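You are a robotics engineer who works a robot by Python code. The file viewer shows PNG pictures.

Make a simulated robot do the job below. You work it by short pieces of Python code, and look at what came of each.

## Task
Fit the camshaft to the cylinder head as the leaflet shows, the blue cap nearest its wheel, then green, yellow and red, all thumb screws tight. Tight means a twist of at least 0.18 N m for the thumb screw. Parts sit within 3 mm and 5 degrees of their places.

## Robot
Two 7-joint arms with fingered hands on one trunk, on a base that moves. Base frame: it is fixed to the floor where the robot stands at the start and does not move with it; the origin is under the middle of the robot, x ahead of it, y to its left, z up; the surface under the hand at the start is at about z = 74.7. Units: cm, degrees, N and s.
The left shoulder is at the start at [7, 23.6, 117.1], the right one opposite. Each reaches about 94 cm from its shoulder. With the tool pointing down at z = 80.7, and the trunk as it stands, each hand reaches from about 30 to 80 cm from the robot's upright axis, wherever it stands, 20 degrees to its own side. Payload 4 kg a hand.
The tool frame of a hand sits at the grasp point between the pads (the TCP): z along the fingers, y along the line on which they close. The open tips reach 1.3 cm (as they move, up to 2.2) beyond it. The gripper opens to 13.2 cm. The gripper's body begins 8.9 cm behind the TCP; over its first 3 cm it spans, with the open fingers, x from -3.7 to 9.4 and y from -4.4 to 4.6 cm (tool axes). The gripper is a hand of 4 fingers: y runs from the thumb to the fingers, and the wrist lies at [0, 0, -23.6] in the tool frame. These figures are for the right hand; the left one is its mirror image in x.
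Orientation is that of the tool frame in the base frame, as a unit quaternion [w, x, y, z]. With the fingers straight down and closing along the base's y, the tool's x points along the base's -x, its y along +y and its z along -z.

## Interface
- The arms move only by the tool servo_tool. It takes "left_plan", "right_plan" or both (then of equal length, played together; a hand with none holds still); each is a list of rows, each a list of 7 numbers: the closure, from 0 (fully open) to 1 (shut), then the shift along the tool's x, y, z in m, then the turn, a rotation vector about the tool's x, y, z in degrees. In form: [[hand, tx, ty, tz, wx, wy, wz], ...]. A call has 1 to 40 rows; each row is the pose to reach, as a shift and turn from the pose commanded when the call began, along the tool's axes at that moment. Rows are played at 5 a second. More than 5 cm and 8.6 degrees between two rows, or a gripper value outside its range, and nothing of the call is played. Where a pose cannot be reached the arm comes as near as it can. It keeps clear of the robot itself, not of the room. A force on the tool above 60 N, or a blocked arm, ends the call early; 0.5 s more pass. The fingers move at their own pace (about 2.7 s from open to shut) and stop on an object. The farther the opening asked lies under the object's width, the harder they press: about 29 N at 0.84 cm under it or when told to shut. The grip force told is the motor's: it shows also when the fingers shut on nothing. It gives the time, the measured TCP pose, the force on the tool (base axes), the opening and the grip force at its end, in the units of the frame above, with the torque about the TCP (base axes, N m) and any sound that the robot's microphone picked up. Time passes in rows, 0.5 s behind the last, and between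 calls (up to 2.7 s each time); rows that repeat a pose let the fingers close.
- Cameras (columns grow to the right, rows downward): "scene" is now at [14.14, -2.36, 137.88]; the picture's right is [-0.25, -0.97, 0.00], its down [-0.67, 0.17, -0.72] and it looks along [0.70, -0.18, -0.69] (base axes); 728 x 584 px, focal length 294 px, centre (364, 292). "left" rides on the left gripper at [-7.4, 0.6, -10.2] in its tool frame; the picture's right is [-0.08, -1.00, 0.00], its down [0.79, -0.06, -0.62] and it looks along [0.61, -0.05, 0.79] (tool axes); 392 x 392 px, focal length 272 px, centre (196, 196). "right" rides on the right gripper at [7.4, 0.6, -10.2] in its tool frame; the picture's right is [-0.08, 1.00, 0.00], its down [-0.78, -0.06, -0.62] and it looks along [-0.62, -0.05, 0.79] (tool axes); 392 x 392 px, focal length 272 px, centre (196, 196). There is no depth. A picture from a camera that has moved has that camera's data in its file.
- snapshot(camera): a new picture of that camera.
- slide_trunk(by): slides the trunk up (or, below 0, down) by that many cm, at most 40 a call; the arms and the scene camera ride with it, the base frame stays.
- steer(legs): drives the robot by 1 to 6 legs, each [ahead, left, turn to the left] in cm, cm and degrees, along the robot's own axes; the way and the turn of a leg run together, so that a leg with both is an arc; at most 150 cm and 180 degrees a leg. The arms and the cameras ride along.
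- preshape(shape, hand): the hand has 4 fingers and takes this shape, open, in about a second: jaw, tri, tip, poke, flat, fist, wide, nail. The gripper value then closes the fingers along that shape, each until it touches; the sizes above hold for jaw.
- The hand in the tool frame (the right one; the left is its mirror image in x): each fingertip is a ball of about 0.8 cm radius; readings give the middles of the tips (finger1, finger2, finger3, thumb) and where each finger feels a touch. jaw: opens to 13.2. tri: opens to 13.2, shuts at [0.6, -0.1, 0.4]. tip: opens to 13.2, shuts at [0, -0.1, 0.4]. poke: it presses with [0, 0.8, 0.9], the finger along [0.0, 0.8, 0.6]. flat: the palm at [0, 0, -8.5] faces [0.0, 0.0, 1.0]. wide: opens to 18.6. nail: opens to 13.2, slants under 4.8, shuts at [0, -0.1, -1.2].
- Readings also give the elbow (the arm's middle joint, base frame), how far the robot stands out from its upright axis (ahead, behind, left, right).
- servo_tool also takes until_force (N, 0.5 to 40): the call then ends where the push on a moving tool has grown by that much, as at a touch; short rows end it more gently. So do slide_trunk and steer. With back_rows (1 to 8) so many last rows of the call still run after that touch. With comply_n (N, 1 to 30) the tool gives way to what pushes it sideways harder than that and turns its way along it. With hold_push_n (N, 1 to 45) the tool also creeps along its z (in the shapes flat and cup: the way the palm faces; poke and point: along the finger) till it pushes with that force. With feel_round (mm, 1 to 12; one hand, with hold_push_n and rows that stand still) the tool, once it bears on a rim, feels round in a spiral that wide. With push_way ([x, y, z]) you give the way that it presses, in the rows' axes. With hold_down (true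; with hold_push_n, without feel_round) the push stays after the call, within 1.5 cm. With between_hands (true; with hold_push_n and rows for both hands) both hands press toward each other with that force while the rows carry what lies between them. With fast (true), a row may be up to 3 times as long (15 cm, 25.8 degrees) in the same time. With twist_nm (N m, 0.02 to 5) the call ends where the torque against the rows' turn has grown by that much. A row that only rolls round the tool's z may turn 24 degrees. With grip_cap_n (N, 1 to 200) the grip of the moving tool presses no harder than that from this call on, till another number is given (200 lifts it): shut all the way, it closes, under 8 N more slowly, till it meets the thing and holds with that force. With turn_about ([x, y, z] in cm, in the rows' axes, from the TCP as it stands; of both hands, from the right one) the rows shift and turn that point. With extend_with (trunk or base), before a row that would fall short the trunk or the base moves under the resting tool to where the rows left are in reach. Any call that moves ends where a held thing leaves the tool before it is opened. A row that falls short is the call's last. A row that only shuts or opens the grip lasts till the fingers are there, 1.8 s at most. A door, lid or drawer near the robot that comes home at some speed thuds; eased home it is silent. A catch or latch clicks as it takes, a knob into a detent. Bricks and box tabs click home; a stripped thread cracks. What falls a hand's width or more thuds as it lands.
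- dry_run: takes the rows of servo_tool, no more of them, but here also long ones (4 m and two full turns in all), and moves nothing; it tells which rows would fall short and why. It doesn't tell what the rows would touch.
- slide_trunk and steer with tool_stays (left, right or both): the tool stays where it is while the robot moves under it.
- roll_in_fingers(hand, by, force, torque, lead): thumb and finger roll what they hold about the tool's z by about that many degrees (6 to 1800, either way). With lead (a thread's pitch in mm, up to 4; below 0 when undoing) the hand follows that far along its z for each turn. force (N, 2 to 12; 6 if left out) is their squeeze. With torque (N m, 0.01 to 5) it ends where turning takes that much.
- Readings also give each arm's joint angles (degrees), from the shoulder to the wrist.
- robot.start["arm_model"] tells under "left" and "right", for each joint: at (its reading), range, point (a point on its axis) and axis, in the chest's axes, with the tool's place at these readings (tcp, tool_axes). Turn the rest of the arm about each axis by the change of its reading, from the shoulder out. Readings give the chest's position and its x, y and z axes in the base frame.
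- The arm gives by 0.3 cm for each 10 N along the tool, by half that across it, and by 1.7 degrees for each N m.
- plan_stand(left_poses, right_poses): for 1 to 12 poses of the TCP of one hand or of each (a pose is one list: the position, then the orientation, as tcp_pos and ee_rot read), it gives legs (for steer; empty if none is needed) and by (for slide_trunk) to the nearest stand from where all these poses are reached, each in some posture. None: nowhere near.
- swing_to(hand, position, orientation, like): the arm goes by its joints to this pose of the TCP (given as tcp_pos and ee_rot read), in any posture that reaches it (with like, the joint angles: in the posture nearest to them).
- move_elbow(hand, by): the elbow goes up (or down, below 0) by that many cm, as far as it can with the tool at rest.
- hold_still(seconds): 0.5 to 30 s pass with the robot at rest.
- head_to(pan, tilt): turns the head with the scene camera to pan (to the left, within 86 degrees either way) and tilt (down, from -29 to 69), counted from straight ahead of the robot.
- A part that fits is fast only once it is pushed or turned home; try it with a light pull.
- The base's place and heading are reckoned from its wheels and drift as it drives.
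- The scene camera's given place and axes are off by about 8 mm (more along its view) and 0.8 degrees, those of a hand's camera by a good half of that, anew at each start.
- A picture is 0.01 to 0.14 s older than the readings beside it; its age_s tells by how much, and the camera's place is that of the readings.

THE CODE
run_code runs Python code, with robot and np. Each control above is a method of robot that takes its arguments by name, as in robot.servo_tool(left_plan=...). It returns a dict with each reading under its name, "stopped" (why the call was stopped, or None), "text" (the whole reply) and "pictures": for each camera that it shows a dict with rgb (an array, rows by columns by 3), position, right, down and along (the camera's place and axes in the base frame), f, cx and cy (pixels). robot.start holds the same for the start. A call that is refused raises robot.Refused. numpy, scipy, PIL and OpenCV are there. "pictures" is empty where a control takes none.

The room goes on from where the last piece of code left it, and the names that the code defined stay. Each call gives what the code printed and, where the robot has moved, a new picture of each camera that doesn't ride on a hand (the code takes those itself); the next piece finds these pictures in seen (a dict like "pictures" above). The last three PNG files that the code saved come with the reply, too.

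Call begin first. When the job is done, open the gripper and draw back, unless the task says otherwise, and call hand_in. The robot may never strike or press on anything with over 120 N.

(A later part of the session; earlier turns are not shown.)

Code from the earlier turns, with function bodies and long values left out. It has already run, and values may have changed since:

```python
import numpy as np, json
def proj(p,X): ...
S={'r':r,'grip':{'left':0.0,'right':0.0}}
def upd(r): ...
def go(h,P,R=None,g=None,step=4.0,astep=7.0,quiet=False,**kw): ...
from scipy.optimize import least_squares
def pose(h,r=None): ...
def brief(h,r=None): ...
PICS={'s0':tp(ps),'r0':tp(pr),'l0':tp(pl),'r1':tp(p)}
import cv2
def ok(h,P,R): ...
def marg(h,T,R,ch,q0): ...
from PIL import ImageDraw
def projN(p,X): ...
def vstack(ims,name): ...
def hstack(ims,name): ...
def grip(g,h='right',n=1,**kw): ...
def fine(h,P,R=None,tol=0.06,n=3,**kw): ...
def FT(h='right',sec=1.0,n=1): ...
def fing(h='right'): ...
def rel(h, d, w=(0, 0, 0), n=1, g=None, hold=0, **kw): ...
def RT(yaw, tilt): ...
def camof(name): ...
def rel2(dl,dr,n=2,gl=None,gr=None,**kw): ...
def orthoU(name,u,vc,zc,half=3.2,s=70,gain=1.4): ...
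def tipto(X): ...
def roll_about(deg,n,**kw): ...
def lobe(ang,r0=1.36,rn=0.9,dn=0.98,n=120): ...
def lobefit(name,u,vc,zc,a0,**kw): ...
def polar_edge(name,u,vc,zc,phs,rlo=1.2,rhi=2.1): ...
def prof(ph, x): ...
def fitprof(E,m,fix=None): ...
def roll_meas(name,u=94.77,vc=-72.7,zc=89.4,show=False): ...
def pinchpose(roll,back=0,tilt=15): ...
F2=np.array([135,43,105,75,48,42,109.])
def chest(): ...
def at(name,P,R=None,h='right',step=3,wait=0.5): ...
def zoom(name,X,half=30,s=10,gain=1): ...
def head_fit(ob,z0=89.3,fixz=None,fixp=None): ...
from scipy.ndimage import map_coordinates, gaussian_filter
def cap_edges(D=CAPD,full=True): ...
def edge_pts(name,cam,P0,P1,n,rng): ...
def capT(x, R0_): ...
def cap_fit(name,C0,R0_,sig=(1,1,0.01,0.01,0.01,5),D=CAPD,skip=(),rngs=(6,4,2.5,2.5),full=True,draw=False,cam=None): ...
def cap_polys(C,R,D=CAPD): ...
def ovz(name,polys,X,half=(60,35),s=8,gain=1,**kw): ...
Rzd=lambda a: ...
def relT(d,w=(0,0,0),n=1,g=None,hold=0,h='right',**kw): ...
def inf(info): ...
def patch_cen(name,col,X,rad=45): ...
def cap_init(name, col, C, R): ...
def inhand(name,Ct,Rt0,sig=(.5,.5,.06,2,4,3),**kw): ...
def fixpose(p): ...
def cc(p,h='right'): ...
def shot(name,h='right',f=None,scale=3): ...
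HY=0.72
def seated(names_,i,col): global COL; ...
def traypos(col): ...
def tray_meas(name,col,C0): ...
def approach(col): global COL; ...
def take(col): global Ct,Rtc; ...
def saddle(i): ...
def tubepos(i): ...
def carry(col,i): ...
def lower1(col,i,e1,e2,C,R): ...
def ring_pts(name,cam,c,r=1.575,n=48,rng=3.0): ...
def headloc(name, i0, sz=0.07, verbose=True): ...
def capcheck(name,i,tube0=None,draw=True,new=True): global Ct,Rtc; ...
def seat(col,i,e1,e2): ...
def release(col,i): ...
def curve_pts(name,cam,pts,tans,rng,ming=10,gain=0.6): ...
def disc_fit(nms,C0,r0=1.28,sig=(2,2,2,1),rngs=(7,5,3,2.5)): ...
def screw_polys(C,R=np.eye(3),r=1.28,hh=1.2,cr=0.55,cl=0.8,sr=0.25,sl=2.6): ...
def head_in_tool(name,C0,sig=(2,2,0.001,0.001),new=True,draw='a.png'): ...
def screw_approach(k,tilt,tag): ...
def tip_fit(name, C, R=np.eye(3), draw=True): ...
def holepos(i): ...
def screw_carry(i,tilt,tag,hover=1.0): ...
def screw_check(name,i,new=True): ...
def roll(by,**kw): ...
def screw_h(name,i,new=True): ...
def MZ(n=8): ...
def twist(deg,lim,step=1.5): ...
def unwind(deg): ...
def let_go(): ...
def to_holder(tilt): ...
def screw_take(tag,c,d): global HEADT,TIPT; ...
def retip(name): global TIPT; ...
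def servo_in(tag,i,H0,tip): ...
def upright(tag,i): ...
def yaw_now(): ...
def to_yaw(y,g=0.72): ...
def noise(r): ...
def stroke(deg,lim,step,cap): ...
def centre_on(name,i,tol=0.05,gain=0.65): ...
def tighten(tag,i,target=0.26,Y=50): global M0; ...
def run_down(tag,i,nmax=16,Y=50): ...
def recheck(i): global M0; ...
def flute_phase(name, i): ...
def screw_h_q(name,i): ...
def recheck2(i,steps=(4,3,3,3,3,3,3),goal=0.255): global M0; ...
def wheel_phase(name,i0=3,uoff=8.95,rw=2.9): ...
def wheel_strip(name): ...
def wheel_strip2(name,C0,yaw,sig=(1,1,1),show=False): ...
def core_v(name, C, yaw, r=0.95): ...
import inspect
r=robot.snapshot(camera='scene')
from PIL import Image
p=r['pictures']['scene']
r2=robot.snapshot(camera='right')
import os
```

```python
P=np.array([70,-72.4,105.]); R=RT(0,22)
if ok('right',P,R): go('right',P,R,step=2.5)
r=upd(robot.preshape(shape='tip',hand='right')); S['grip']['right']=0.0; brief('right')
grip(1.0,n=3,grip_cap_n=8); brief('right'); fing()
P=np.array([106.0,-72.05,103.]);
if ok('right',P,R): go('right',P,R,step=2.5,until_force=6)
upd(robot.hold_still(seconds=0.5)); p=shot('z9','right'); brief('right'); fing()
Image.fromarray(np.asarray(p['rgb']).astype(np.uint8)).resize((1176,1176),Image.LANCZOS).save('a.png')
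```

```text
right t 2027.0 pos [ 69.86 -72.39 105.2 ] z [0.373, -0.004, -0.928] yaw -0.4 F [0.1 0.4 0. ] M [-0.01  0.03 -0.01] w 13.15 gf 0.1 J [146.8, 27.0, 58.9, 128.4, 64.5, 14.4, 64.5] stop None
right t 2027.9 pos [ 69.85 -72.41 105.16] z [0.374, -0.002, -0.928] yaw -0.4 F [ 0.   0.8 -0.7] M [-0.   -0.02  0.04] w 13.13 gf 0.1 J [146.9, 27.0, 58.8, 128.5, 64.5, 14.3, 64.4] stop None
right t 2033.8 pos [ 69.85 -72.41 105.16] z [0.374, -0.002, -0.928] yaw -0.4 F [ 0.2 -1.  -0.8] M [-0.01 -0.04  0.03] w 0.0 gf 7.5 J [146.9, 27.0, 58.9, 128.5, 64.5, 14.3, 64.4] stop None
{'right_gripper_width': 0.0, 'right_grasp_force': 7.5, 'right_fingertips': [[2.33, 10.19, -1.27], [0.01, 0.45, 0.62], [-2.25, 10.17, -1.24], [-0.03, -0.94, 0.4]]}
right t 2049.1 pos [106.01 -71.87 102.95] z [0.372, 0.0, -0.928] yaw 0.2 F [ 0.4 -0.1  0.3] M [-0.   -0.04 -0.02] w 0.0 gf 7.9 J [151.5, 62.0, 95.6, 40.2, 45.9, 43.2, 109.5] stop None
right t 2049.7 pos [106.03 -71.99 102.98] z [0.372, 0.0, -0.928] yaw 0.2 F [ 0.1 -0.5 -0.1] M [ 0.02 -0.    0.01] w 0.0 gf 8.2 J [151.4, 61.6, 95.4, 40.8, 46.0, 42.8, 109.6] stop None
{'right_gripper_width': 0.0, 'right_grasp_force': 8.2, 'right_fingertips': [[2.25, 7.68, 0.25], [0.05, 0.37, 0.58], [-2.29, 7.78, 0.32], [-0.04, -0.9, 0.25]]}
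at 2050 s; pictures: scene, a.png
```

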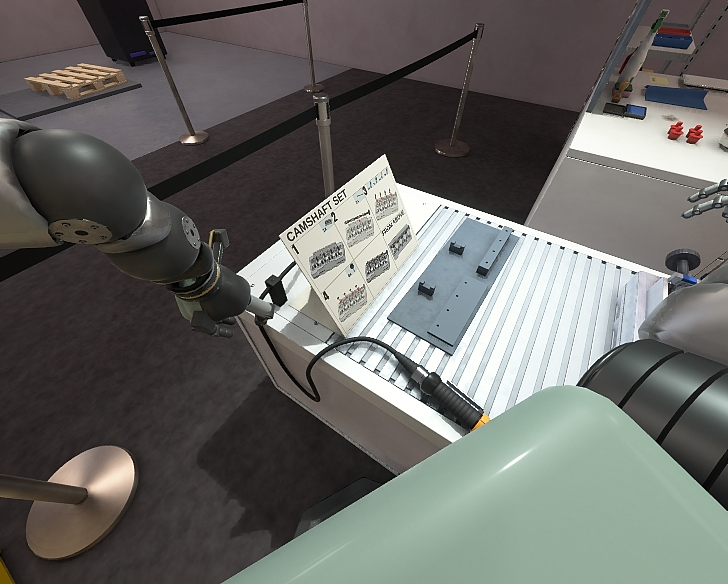

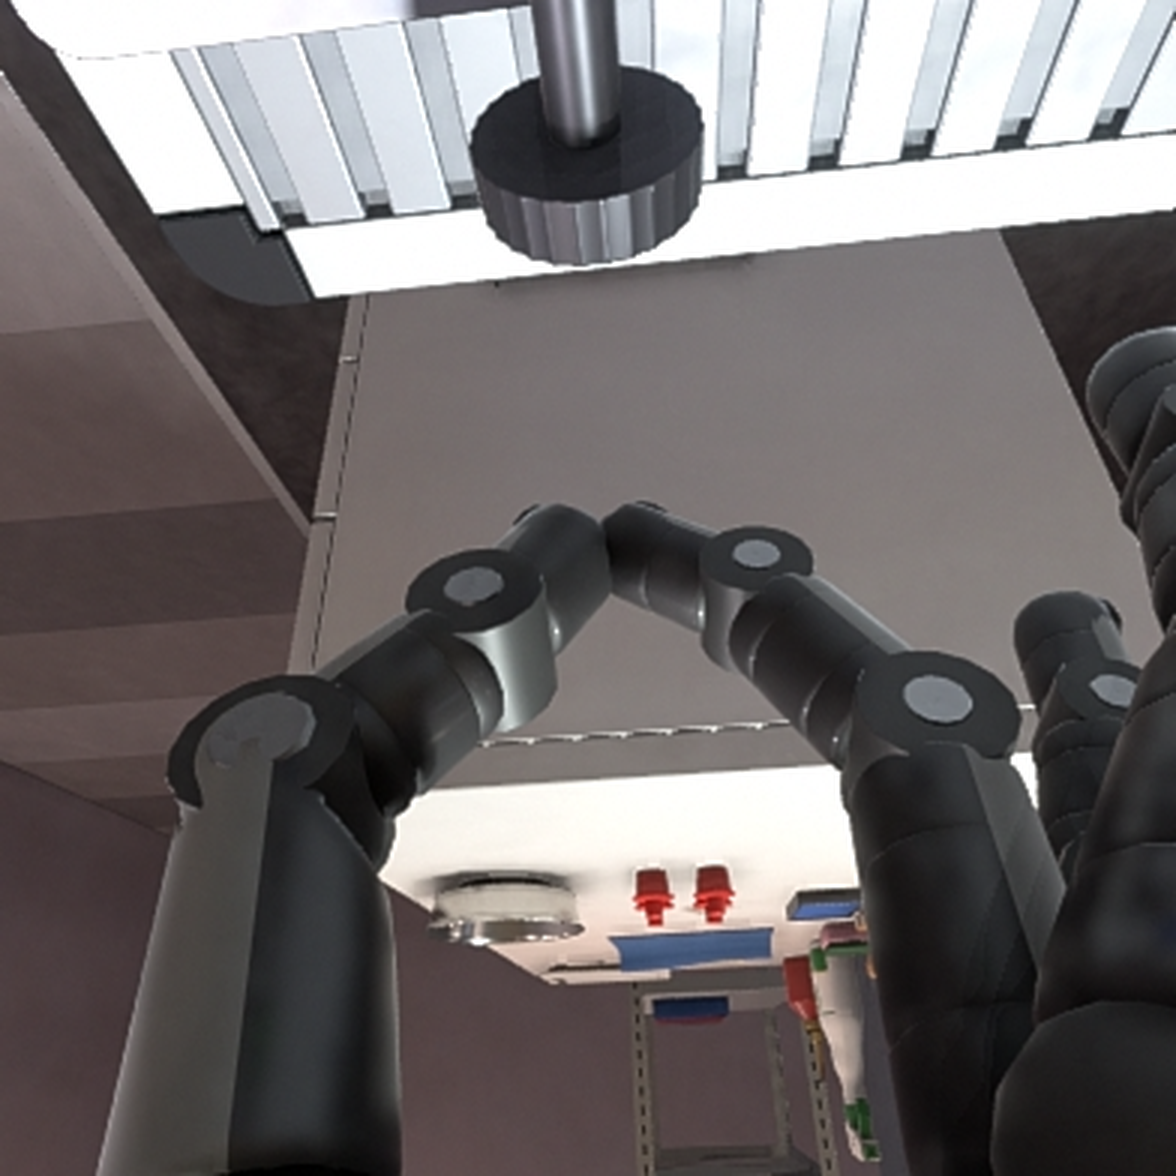

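```python
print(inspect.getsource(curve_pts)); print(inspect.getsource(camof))
PV=np.array([107.0,-71.9,98.5]); RV=RT(0,22)
if ok('right',PV,RV): go('right',PV,RV,step=2.5,until_force=6)
fine('right',PV,RV)
upd(robot.hold_still(seconds=0.5)); p=shot('z10','right')
def wfit(name,zc=89.4):
    cam=camof(name); ex=Rzd(HY)[:,0]; ey=Rzd(HY)[:,1]; ez=np.array([0,0,1.])
    C=np.array([106.8,-72.05,zc])
    a1=np.radians(np.r_[np.linspace(-150,-100,12),np.linspace(100,150,12)]); a2=np.radians(np.linspace(-65,65,27))
    an=np.r_[a1,a2]; far=np.r_[np.zeros(len(a1)),np.ones(len(a2))]
    E=-np.sin(an)[:,None]*ey+np.cos(an)[:,None]*ez; T_=-np.cos(an)[:,None]*ey-np.sin(an)[:,None]*ez
    x=np.array([0,0,2.92,1.7])
    pts=lambda x:C+x[0]*ex+x[1]*ey+x[2]*E+far[:,None]*x[3]*ex
    for rng in (7,4,3,2):
        ms=curve_pts(name,cam,pts(x),T_,rng,ming=8)
        def res(x):
            Q=pts(x); return np.r_[[(proj(cam,Q[k])-uv)@nr/0.5 for k,uv,nr in ms],x[0]/0.5,x[1]/0.5,(x[2]-2.92)/0.05,(x[3]-1.7)/0.1]
        x=least_squares(res,x,loss='cauchy').x
    return C+x[0]*ex+x[1]*ey,x[2],x[3],len(ms)
def wstrip(name):
    Cc,rw,wd,n=wfit(name); print(name,'wheel near face centre',Cc.round(2),'r %.2f w %.2f n %d'%(rw,wd,n))
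    cam=camof(name); ex=Rzd(HY)[:,0]; ey=Rzd(HY)[:,1]; ez=np.array([0,0,1.])
    a=np.radians(np.linspace(-50,50,1000)); du=np.linspace(2.2,-0.4,90)
    X=Cc+du[:,None,None]*ex+rw*(-np.sin(a)[None,:,None]*ey+np.cos(a)[None,:,None]*ez)
    aa,bb=projN(cam,X); im=cv2.remap(np.asarray(PICS[name]['rgb']).astype(np.uint8),(aa-.5).astype(np.float32),(bb-.5).astype(np.float32),cv2.INTER_CUBIC).astype(float).mean(2)
    im=np.clip((im-gaussian_filter(im,(0,60)))*3+128,0,255).astype(np.uint8); im=Image.fromarray(im).convert('RGB'); dr=ImageDraw.Draw(im)
    for t in range(-50,51,10): dr.line([((t+50)*10,0),((t+50)*10,8)],fill=(255,0,0))
    dr.text((2,70),name,fill=(255,255,0)); return im
vstack([wheel_strip('p2'),wheel_strip('z3'),wstrip('z9'),wstrip('z10')]).save('b.png')
Image.fromarray(np.asarray(p['rgb']).astype(np.uint8)).resize((1176,1176),Image.LANCZOS).save('a.png')
```

```text
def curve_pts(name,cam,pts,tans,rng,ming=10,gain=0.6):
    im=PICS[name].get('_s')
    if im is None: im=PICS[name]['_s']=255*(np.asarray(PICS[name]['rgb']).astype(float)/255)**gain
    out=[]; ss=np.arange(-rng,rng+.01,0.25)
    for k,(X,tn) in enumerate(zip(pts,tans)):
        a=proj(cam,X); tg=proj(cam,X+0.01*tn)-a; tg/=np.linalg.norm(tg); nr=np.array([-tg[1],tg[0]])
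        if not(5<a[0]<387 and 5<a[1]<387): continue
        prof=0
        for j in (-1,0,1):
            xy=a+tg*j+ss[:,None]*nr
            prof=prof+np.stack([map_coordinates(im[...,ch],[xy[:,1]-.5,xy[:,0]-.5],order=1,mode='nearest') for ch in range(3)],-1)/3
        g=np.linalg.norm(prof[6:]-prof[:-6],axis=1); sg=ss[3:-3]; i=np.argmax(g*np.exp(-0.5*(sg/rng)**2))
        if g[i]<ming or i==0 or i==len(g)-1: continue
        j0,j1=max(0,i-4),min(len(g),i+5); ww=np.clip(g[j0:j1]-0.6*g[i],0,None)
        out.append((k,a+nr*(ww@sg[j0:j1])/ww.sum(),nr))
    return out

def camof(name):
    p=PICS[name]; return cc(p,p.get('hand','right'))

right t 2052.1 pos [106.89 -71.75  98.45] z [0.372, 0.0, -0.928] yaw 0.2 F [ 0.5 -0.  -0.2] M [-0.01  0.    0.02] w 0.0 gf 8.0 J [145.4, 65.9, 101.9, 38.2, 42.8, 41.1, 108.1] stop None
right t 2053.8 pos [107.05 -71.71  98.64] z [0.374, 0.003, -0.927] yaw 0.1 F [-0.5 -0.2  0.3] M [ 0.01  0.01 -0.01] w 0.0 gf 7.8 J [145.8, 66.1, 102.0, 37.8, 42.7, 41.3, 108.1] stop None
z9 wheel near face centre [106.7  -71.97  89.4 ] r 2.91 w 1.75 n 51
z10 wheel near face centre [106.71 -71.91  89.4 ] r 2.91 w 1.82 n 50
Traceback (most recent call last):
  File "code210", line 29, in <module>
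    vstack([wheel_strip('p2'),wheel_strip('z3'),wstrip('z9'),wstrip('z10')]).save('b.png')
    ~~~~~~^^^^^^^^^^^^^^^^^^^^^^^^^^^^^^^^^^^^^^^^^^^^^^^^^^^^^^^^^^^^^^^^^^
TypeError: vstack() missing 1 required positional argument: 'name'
at 2054 s; pictures: scene
```

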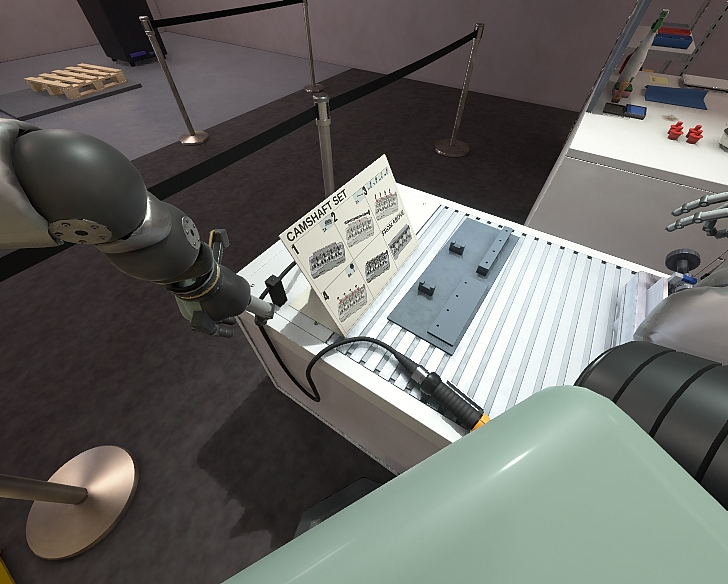

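```python
vstack([wheel_strip('p2'),wheel_strip('z3'),wstrip('z9'),wstrip('z10')],'b.png')
Image.fromarray(np.asarray(PICS['z10']['rgb']).astype(np.uint8)).resize((1176,1176),Image.LANCZOS).save('a.png')
```

```text
z9 wheel near face centre [106.7  -71.97  89.4 ] r 2.91 w 1.75 n 51
z10 wheel near face centre [106.71 -71.91  89.4 ] r 2.91 w 1.82 n 50
at 2054 s; pictures: b.png, a.png
```

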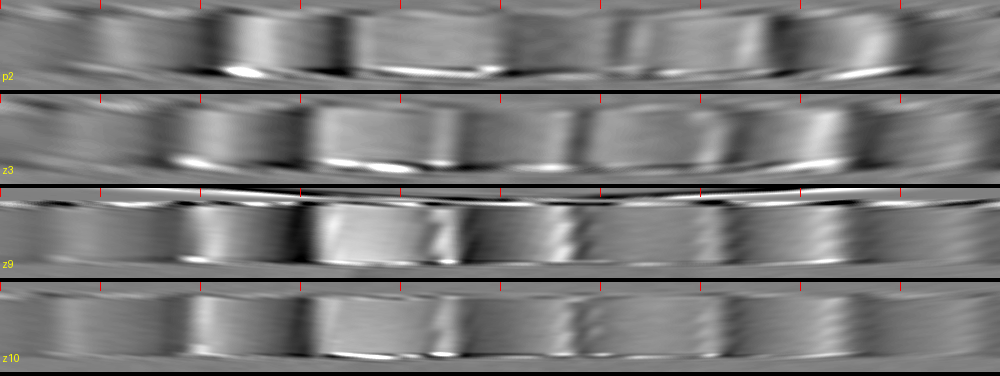

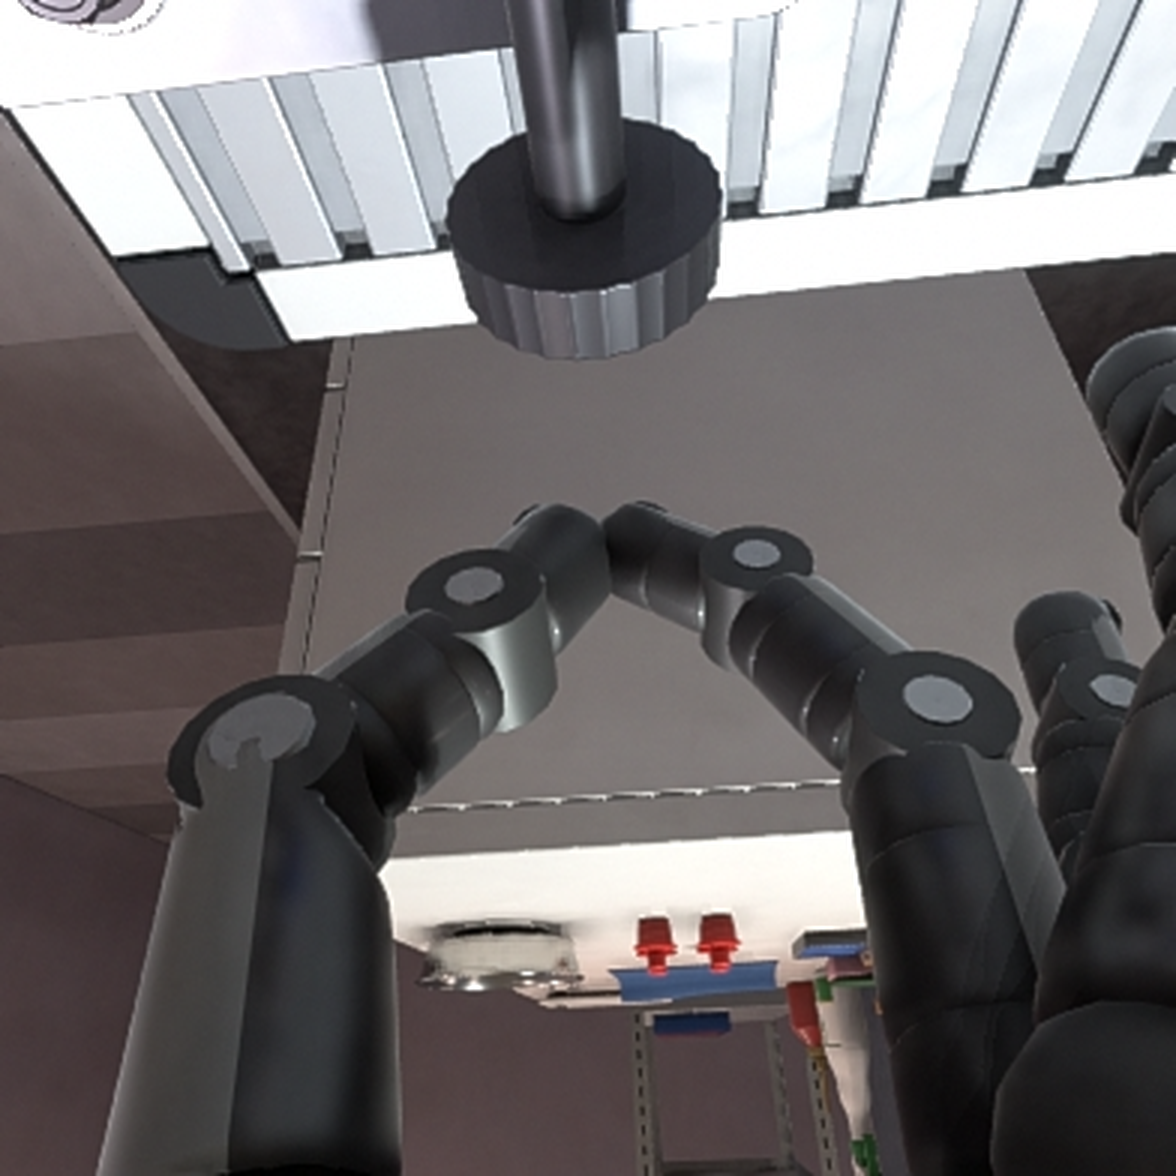

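```python
P=np.array([107.33,-72.35,94.6])
go('right',P,RV,step=1.5,until_force=4)
fine('right',P,RV,tol=0.1,n=2)
F0,M0=FT(sec=1.0,n=2); print('bias',F0.round(2),M0.round(3))
p=shot('z11','right')
r=rel('right',(0,0,-1.3),n=13,until_force=2.0)
F,M=FT(sec=1.0); print('F',(F-F0).round(2),'M',(M-M0).round(3)); brief('right'); fing()
p=shot('z12','right')
hstack([Image.fromarray(np.asarray(PICS[n]['rgb']).astype(np.uint8)).crop((100,50,300,250)).resize((800,800),Image.LANCZOS) for n in('z11','z12')],'a.png')
```

```text
right t 2057.0 pos [107.34 -72.33  94.24] z [0.37, 0.002, -0.929] yaw 0.1 F [-0.4  0.4  0.3] M [-0.03  0.01  0.  ] w 0.0 gf 7.9 J [140.1, 70.3, 108.6, 35.3, 39.6, 40.3, 105.7] stop None
right t 2058.4 pos [107.29 -72.44  94.64] z [0.373, -0.004, -0.928] yaw 0.0 F [ 0.1 -0.  -0.4] M [-0.02  0.   -0.03] w 0.0 gf 8.4 J [139.9, 69.6, 108.0, 36.2, 39.6, 39.5, 105.7] stop None
bias [-0.03 -0.03 -0.02] [ 0.01 -0.    0.01]
right t 2063.2 pos [107.31 -72.54  93.75] z [0.373, -0.004, -0.928] yaw 0.0 F [-1.   0.1 -0.2] M [ 0.   -0.03  0.01] w 0.0 gf 8.6 J [138.7, 70.0, 109.1, 36.5, 39.1, 38.7, 105.2] stop stopped in row 11 (right hand): the force on the tool changed by as much as was asked; the commanded pose now lies on the row's line, as far along as the tool got
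F [0.06 0.06 0.16] M [-0.02  0.01 -0.03]
right t 2064.2 pos [107.33 -72.52  93.76] z [0.373, -0.004, -0.928] yaw 0.0 F [-0.1 -0.4 -0.9] M [-0.01  0.   -0.01] w 0.0 gf 8.1 J [138.7, 70.0, 109.1, 36.5, 39.1, 38.7, 105.2] stop None
{'right_gripper_width': 0.0, 'right_grasp_force': 8.1, 'right_fingertips': [[2.25, 7.68, 0.25], [0.05, 0.37, 0.58], [-2.29, 7.78, 0.32], [-0.04, -0.9, 0.25]]}
at 2064 s; pictures: scene, a.png
```

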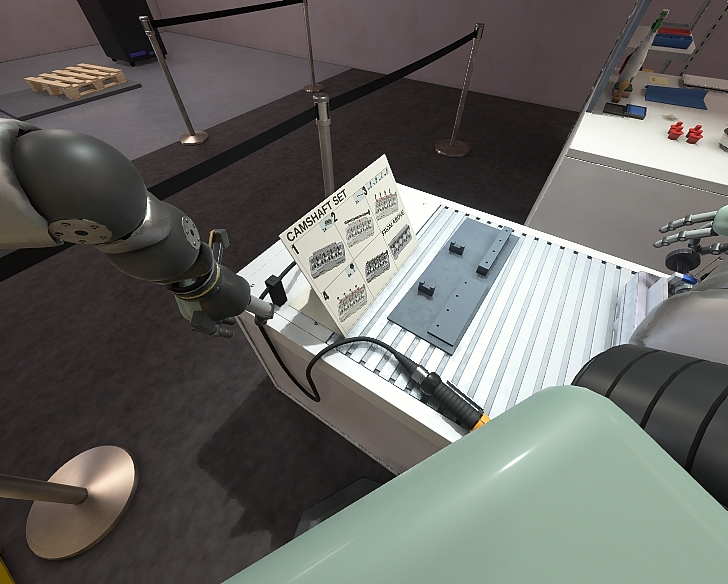

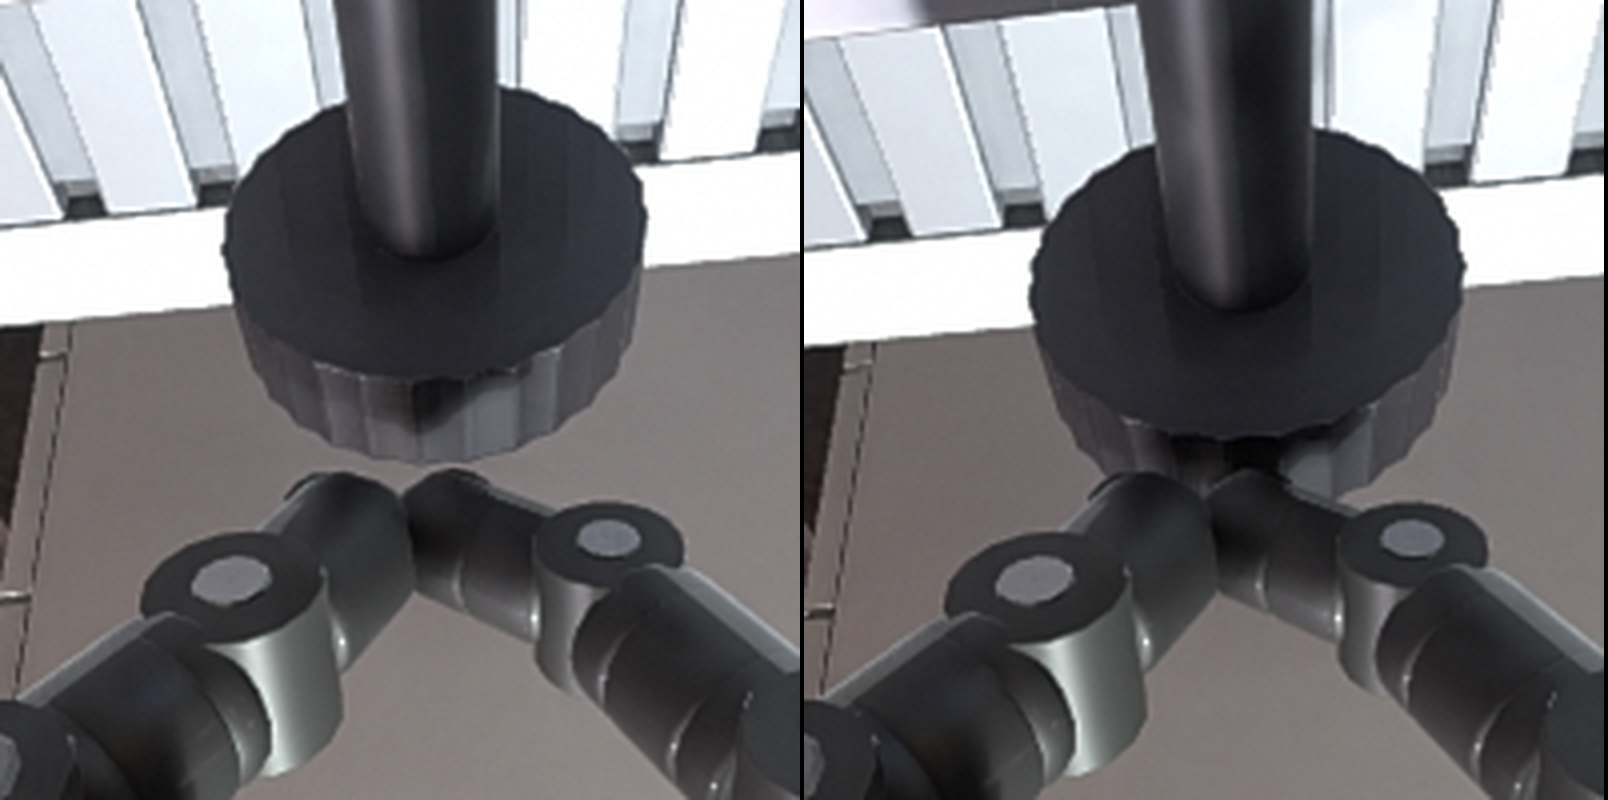

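```python
for i in range(6):
    rel('right',(0,0,-0.06),n=1,hold=1)
    F,M=FT(sec=0.6); print(i,'F',(F-F0).round(2),'M',(M-M0).round(3))
    if (F-F0)[2]>2.5: break
fing(); p=shot('z13','right')
if (F-F0)[2]>1.5:
    for i in range(2):
        rel('right',(0,0.1,0),n=2,hold=1)
        F,M=FT(sec=0.6); print(i,'F',(F-F0).round(2),'M',(M-M0).round(3))
        if abs((F-F0)[1])>4: break
    fing(); p=shot('z14','right')
    hstack([Image.fromarray(np.asarray(PICS[n]['rgb']).astype(np.uint8)).crop((130,60,290,220)).resize((800,800),Image.LANCZOS) for n in('z13','z14')],'a.png')
    vstack([wstrip('z10'),wstrip('z11'),wstrip('z12'),wstrip('z13'),wstrip('z14')],'b.png')
```

```text
right t 2065.0 pos [107.24 -72.3   93.63] z [0.373, -0.004, -0.928] yaw 0.0 F [-0.6  0.   1.6] M [ 0.02 -0.01  0.02] w 0.0 gf 7.5 J [138.4, 70.1, 109.6, 36.2, 38.9, 38.9, 105.1] stop None
0 F [ 0.4  -0.19  1.67] M [-0.02  0.01  0.01]
right t 2066.0 pos [107.2  -72.29  93.62] z [0.377, -0.005, -0.926] yaw 0.1 F [ 1.4 -0.3  2.8] M [ 0.01 -0.01  0.03] w 0.0 gf 7.4 J [138.4, 70.1, 109.5, 36.5, 38.9, 38.7, 105.1] stop None
1 F [0.31 0.36 3.62] M [ 0.02 -0.01 -0.01]
{'right_gripper_width': 0.0, 'right_grasp_force': 7.5, 'right_fingertips': [[2.25, 7.68, 0.25], [0.05, 0.37, 0.58], [-2.29, 7.78, 0.32], [-0.04, -0.9, 0.25]]}
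right t 2067.3 pos [107.21 -72.27  93.61] z [0.375, -0.004, -0.927] yaw 0.1 F [-1.1 -0.2  3.8] M [ 0.02 -0.    0.01] w 0.0 gf 8.7 J [138.2, 70.2, 109.9, 36.2, 38.8, 38.9, 105.1] stop None
0 F [-0.66 -0.31  3.6 ] M [-0.01  0.   -0.03]
right t 2068.6 pos [107.35 -72.27  93.74] z [0.377, -0.006, -0.926] yaw 0.1 F [-0.2 -0.7  4.2] M [-0.04  0.02  0.01] w 0.0 gf 7.9 J [138.1, 69.9, 109.8, 36.6, 38.8, 38.6, 105.1] stop None
1 F [ 0.03 -0.84  4.38] M [ 0.02  0.01 -0.01]
{'right_gripper_width': 0.0, 'right_grasp_force': 7.7, 'right_fingertips': [[2.25, 7.68, 0.25], [0.05, 0.37, 0.58], [-2.29, 7.78, 0.32], [-0.04, -0.9, 0.25]]}
z10 wheel near face centre [106.71 -71.91  89.4 ] r 2.91 w 1.82 n 50
z11 wheel near face centre [106.62 -72.03  89.4 ] r 2.91 w 1.80 n 50
z12 wheel near face centre [106.77 -72.02  89.4 ] r 2.92 w 1.75 n 45
z13 wheel near face centre [106.6 -71.9  89.4] r 2.92 w 1.70 n 42
z14 wheel near face centre [106.79 -71.92  89.4 ] r 2.93 w 1.72 n 44
at 2069 s; pictures: scene, a.png, b.png
```

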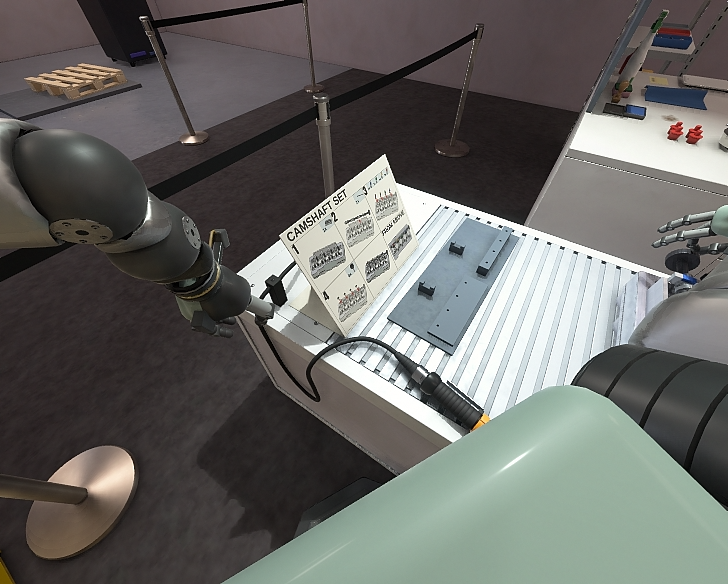

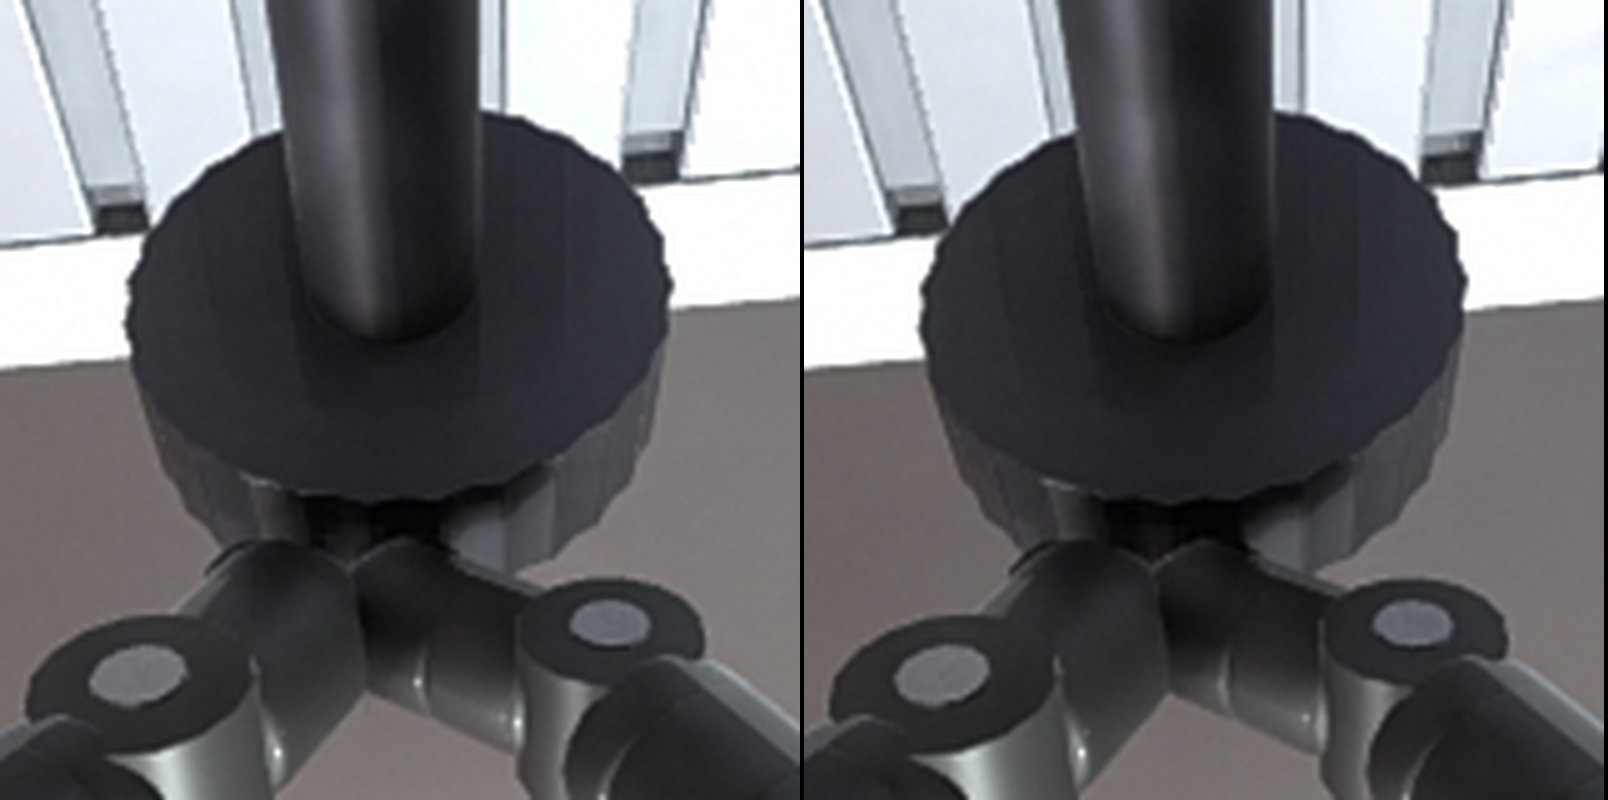

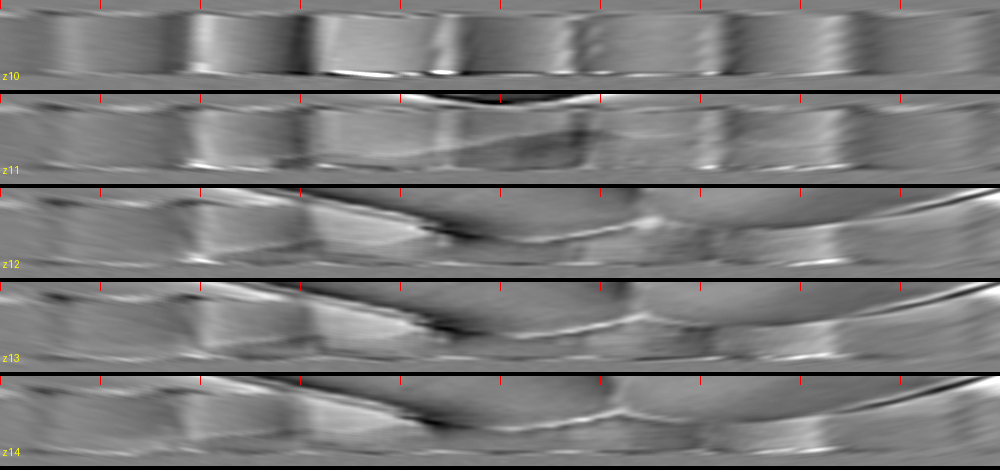

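```python
names=['z10','z14']
for i in range(2):
    rel('right',(0,0.1,0),n=2,hold=1)
    F,M=FT(sec=0.8); print(i,'F',(F-F0).round(2),'M',(M-M0).round(3))
    nm='z%d'%(15+i); shot(nm,'right'); names.append(nm)
    if abs((F-F0)[1])>3: break
vstack([wstrip(n) for n in names],'b.png')
```

```text
right t 2069.9 pos [107.14 -72.03  93.69] z [0.377, -0.006, -0.926] yaw 0.2 F [ 0.6 -0.5  4. ] M [0.01 0.01 0.  ] w 0.0 gf 8.3 J [137.9, 69.5, 109.8, 37.2, 38.8, 38.3, 105.2] stop None
0 F [ 0.4  -0.45  3.44] M [-0.03 -0.01 -0.04]
right t 2071.4 pos [107.15 -72.    93.69] z [0.373, -0.004, -0.928] yaw 0.2 F [ 0.3 -0.4  3.3] M [ 0.04 -0.03  0.  ] w 0.0 gf 7.9 J [137.8, 69.5, 110.0, 37.1, 38.7, 38.5, 105.2] stop None
1 F [-0.62 -0.64  3.78] M [-0.01 -0.02 -0.04]
z10 wheel near face centre [106.71 -71.91  89.4 ] r 2.91 w 1.82 n 50
z14 wheel near face centre [106.79 -71.92  89.4 ] r 2.93 w 1.72 n 44
z15 wheel near face centre [106.59 -71.88  89.4 ] r 2.92 w 1.75 n 42
z16 wheel near face centre [106.57 -71.86  89.4 ] r 2.92 w 1.75 n 43
at 2072 s; pictures: scene, b.png
```

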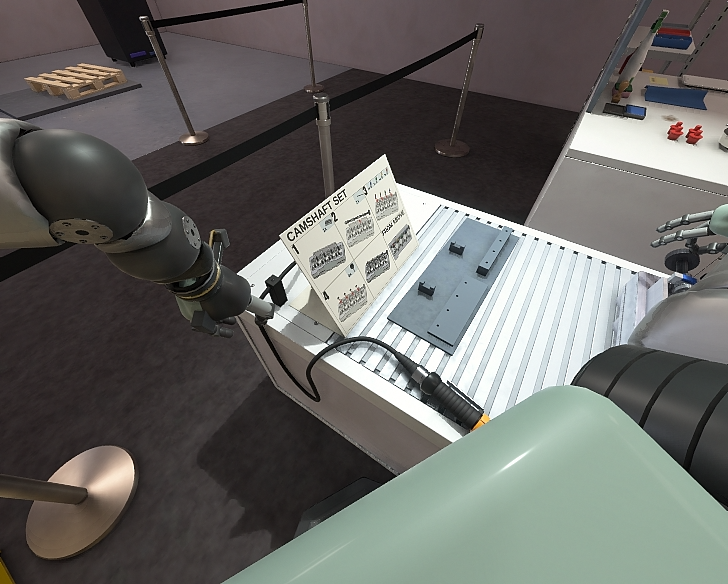

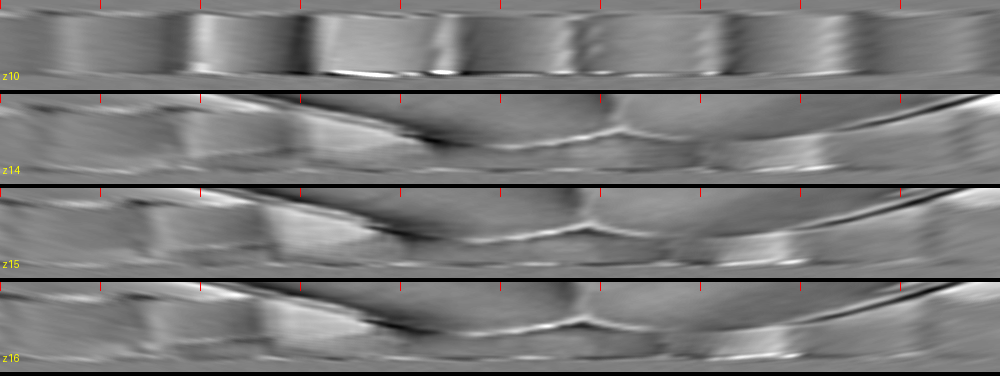

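```python
rel('right',(0,0,0.6),n=6,hold=1)
rel('right',(0,0,4.2),n=4,hold=1)
upd(robot.hold_still(seconds=1.0)); shot('z17','right')
upd(robot.hold_still(seconds=10.0)); shot('z18','right')
vstack([wheel_strip('p2')]+[wstrip(n) for n in ['z10','z16','z17','z18']],'b.png')
```

```text
right t 2073.7 pos [107.19 -71.96  94.13] z [0.375, -0.004, -0.927] yaw 0.1 F [ 0.  -0.6 -0.1] M [0.01 0.01 0.  ] w 0.0 gf 8.2 J [139.0, 69.2, 108.9, 37.2, 39.1, 38.7, 105.4] stop None
right t 2075.1 pos [107.14 -72.09  98.46] z [0.375, -0.004, -0.927] yaw 0.1 F [-0.   0.3 -0.1] M [-0.    0.02  0.  ] w 0.0 gf 7.9 J [146.0, 66.3, 102.6, 37.7, 41.1, 41.9, 106.6] stop None
z10 wheel near face centre [106.71 -71.91  89.4 ] r 2.91 w 1.82 n 50
z16 wheel near face centre [106.57 -71.86  89.4 ] r 2.92 w 1.75 n 43
z17 wheel near face centre [106.66 -71.97  89.4 ] r 2.90 w 1.81 n 50
z18 wheel near face centre [106.66 -71.97  89.4 ] r 2.90 w 1.81 n 51
at 2086 s; pictures: scene, b.png
```

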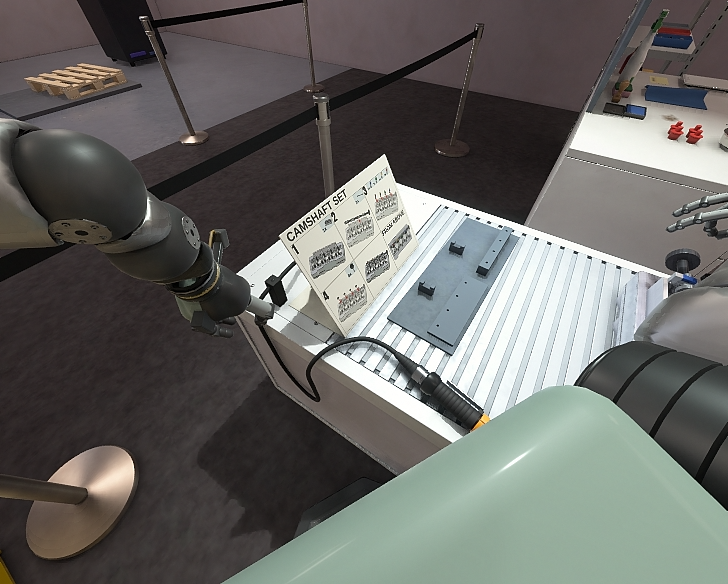

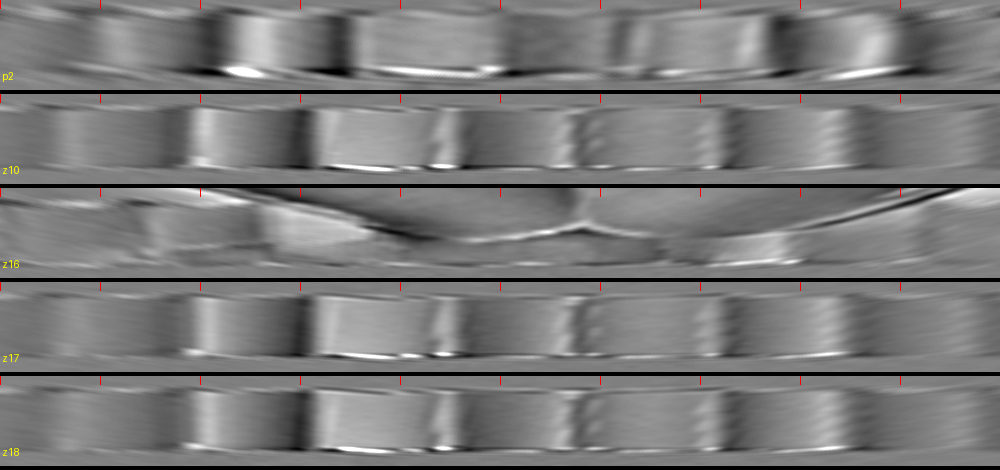

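```python
def wphase(name,plot=None):
    Cc,rw,wd,n=wfit(name); cam=camof(name); ex=Rzd(HY)[:,0]; ey=Rzd(HY)[:,1]; ez=np.array([0,0,1.])
    im=np.asarray(PICS[name]['rgb']).astype(float).mean(2)
    zs=[]
    for lo,hi in((-150,-92),(92,150)):
        a=np.radians(np.arange(lo,hi,0.5)); rr=np.linspace(2.7,3.15,46)
        X=Cc+rr[:,None,None]*(-np.sin(a)[None,:,None]*ey+np.cos(a)[None,:,None]*ez)
        aa,bb=projN(cam,X); v=map_coordinates(im,[bb-.5,aa-.5],order=1)
        hi_=v[-6:].mean(0); lo_=v[:6].mean(0); t=np.clip((v-lo_)/np.maximum(hi_-lo_,10),0,1); e=3.15-t.sum(0)*0.01
        w=np.hanning(len(a))*(hi_>150); A=np.c_[np.ones_like(a),a-a.mean(),(a-a.mean())**2,np.cos(28*a),np.sin(28*a)]
        c=np.linalg.lstsq(A*w[:,None],e*w,rcond=None)[0]; zs.append(c[3]+1j*c[4])
    ph=[np.degrees(np.angle(z))/28 for z in zs]; z=zs[0]/abs(zs[0])+zs[1]/abs(zs[1])
    return (np.degrees(np.angle(z))/28)%(360/28),np.round(np.array(ph)%(360/28),1),np.round(np.abs(zs),3)
for n in ['p2','z3','z9','z10','z11','z12','z13','z14','z15','z16','z17','z18']:
    try: print(n,wphase(n))
    except Exception as e: print(n,e)
```

```text
p2 (np.float64(12.54876572656199), array([12.2,  0. ]), array([0.02, 0.01]))
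z3 (np.float64(8.13112663571961), array([7.1, 9.2]), array([0.02, 0.01]))
z9 (np.float64(7.8544868626448086), array([7.9, 7.8]), array([0.02, 0.02]))
z10 (np.float64(7.60599331222482), array([8.2, 7. ]), array([0.03, 0.02]))
z11 (np.float64(7.539192049593539), array([7. , 8.1]), array([0.02, 0.03]))
z12 (np.float64(8.242836152947563), array([8.3, 8.2]), array([0.02, 0.03]))
z13 (np.float64(8.032705647972794), array([7.8, 8.2]), array([0.02, 0.03]))
z14 (np.float64(6.430424178056748), array([6.1, 6.8]), array([0.02, 0.02]))
z15 (np.float64(2.9714247606103483), array([2.8, 3.1]), array([0.03, 0.03]))
z16 (np.float64(2.714048501642663), array([2.5, 2.9]), array([0.03, 0.02]))
z17 (np.float64(7.864838879628916), array([8.2, 7.6]), array([0.02, 0.02]))
z18 (np.float64(7.8803979850967405), array([8.2, 7.6]), array([0.02, 0.02]))
at 2086 s; pictures: none, as the robot has not moved
```

```python
cnt=[19]
def look():
    nm='z%d'%cnt[0]; cnt[0]+=1; shot(nm,'right'); ph=wphase(nm); a=(ph[0]+3)%(360/28)-3
    print(nm,'phase %.1f'%a,ph[1],'centre',wfit(nm)[0].round(2)); return a
def touch(v):
    P=np.array([107.33,v,94.3]); go('right',P,RV,step=1.5,until_force=4,quiet=True)
    upd(robot.hold_still(seconds=0.5))
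    for i in range(12):
        z=pose('right')[0][2]; d=-0.15 if z>93.95 else -0.06
        R=pose('right')[1]; dl=R.T@np.array([0,0,d])/100
        upd(robot.servo_tool(right_plan=[[1.0]+list(map(float,dl))+[0,0,0]]*2)); F,M=FT(sec=0.5)
        if (F-F0)[2]>2.2: break
    print('touch at',pose('right')[0],'F',(F-F0).round(1)); return F-F0
F=touch(-72.5)
a=look()
if F[2]>2:
    for i in range(12):
        if a<0.6: break
        d=0.15 if a>3 else 0.06
        R=pose('right')[1]; dl=R.T@np.array([0,d,0])/100
        upd(robot.servo_tool(right_plan=[[1.0]+list(map(float,dl/2))+[0,0,0]]+[[1.0]+list(map(float,dl))+[0,0,0]]*2)); F,M=FT(sec=0.8); F=F-F0
        print('  v',pose('right')[0],'F',F.round(1)); a=look()
        if abs(F[1])>3 or F[2]>7 or F[2]<0.8: break
```

```text
touch at [107.43 -72.44  93.67] F [0.6 0.1 3. ]
z19 phase 8.0 [7.7 8.2] centre [106.69 -71.96  89.4 ]
  v [107.51 -72.3   93.71] F [ 1.1 -0.6  3.9]
z20 phase 7.9 [7.7 8.2] centre [106.69 -71.92  89.4 ]
  v [107.47 -72.22  93.75] F [-0.5 -0.1  1.9]
z21 phase 8.0 [7.6 8.4] centre [106.7  -71.96  89.4 ]
  v [107.42 -71.96  93.79] F [-0.1 -0.4  1.9]
z22 phase 7.8 [7.5 8.1] centre [106.64 -71.88  89.4 ]
  v [107.38 -71.85  93.58] F [-0.2 -0.4  3.3]
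z23 phase 6.7 [7.2 6.2] centre [106.53 -71.95  89.4 ]
  v [107.37 -71.77  93.81] F [-0.1 -0.2  1.7]
z24 phase 7.1 [7.5 6.6] centre [106.61 -71.94  89.4 ]
  v [107.43 -71.48  93.64] F [ 0.5 -0.9  2.3]
z25 phase 4.5 [4.1 4.9] centre [106.58 -71.82  89.4 ]
  v [107.34 -71.41  93.74] F [ 0.4 -0.8  4.2]
z26 phase 2.8 [2.4 3.2] centre [106.57 -71.85  89.4 ]
  v [107.35 -71.39  93.74] F [-0.9 -1.7  4. ]
z27 phase 2.8 [2.3 3.3] centre [106.59 -71.84  89.4 ]
  v [107.42 -71.38  93.72] F [ 0.2 -2.1  3.9]
z28 phase -0.2 [ 2.4 10.1] centre [106.65 -71.82  89.4 ]
at 2109 s; pictures: scene
```

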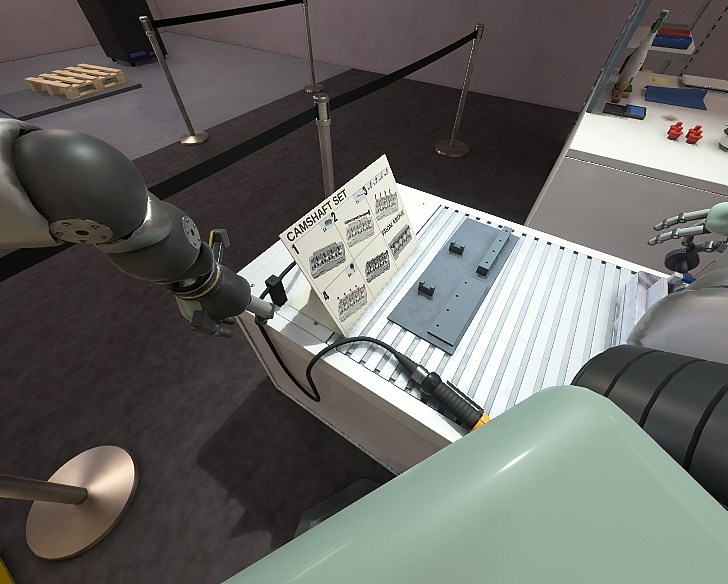

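```python
fing()
vstack([wstrip(n) for n in ['z19','z23','z25','z26','z27','z28']],'b.png')
hstack([Image.fromarray(np.asarray(PICS[n]['rgb']).astype(np.uint8)).crop((110,50,290,230)).resize((720,720),Image.LANCZOS) for n in('z19','z28')],'a.png')
```

```text
{'right_gripper_width': 0.0, 'right_grasp_force': 7.8, 'right_fingertips': [[2.25, 7.68, 0.25], [0.05, 0.37, 0.58], [-2.29, 7.78, 0.32], [-0.04, -0.9, 0.25]]}
z19 wheel near face centre [106.69 -71.96  89.4 ] r 2.93 w 1.76 n 44
z23 wheel near face centre [106.53 -71.95  89.4 ] r 2.91 w 1.75 n 46
z25 wheel near face centre [106.58 -71.82  89.4 ] r 2.92 w 1.70 n 43
z26 wheel near face centre [106.57 -71.85  89.4 ] r 2.93 w 1.71 n 41
z27 wheel near face centre [106.59 -71.84  89.4 ] r 2.94 w 1.68 n 43
z28 wheel near face centre [106.65 -71.82  89.4 ] r 2.93 w 1.71 n 44
at 2109 s; pictures: b.png, a.png
```

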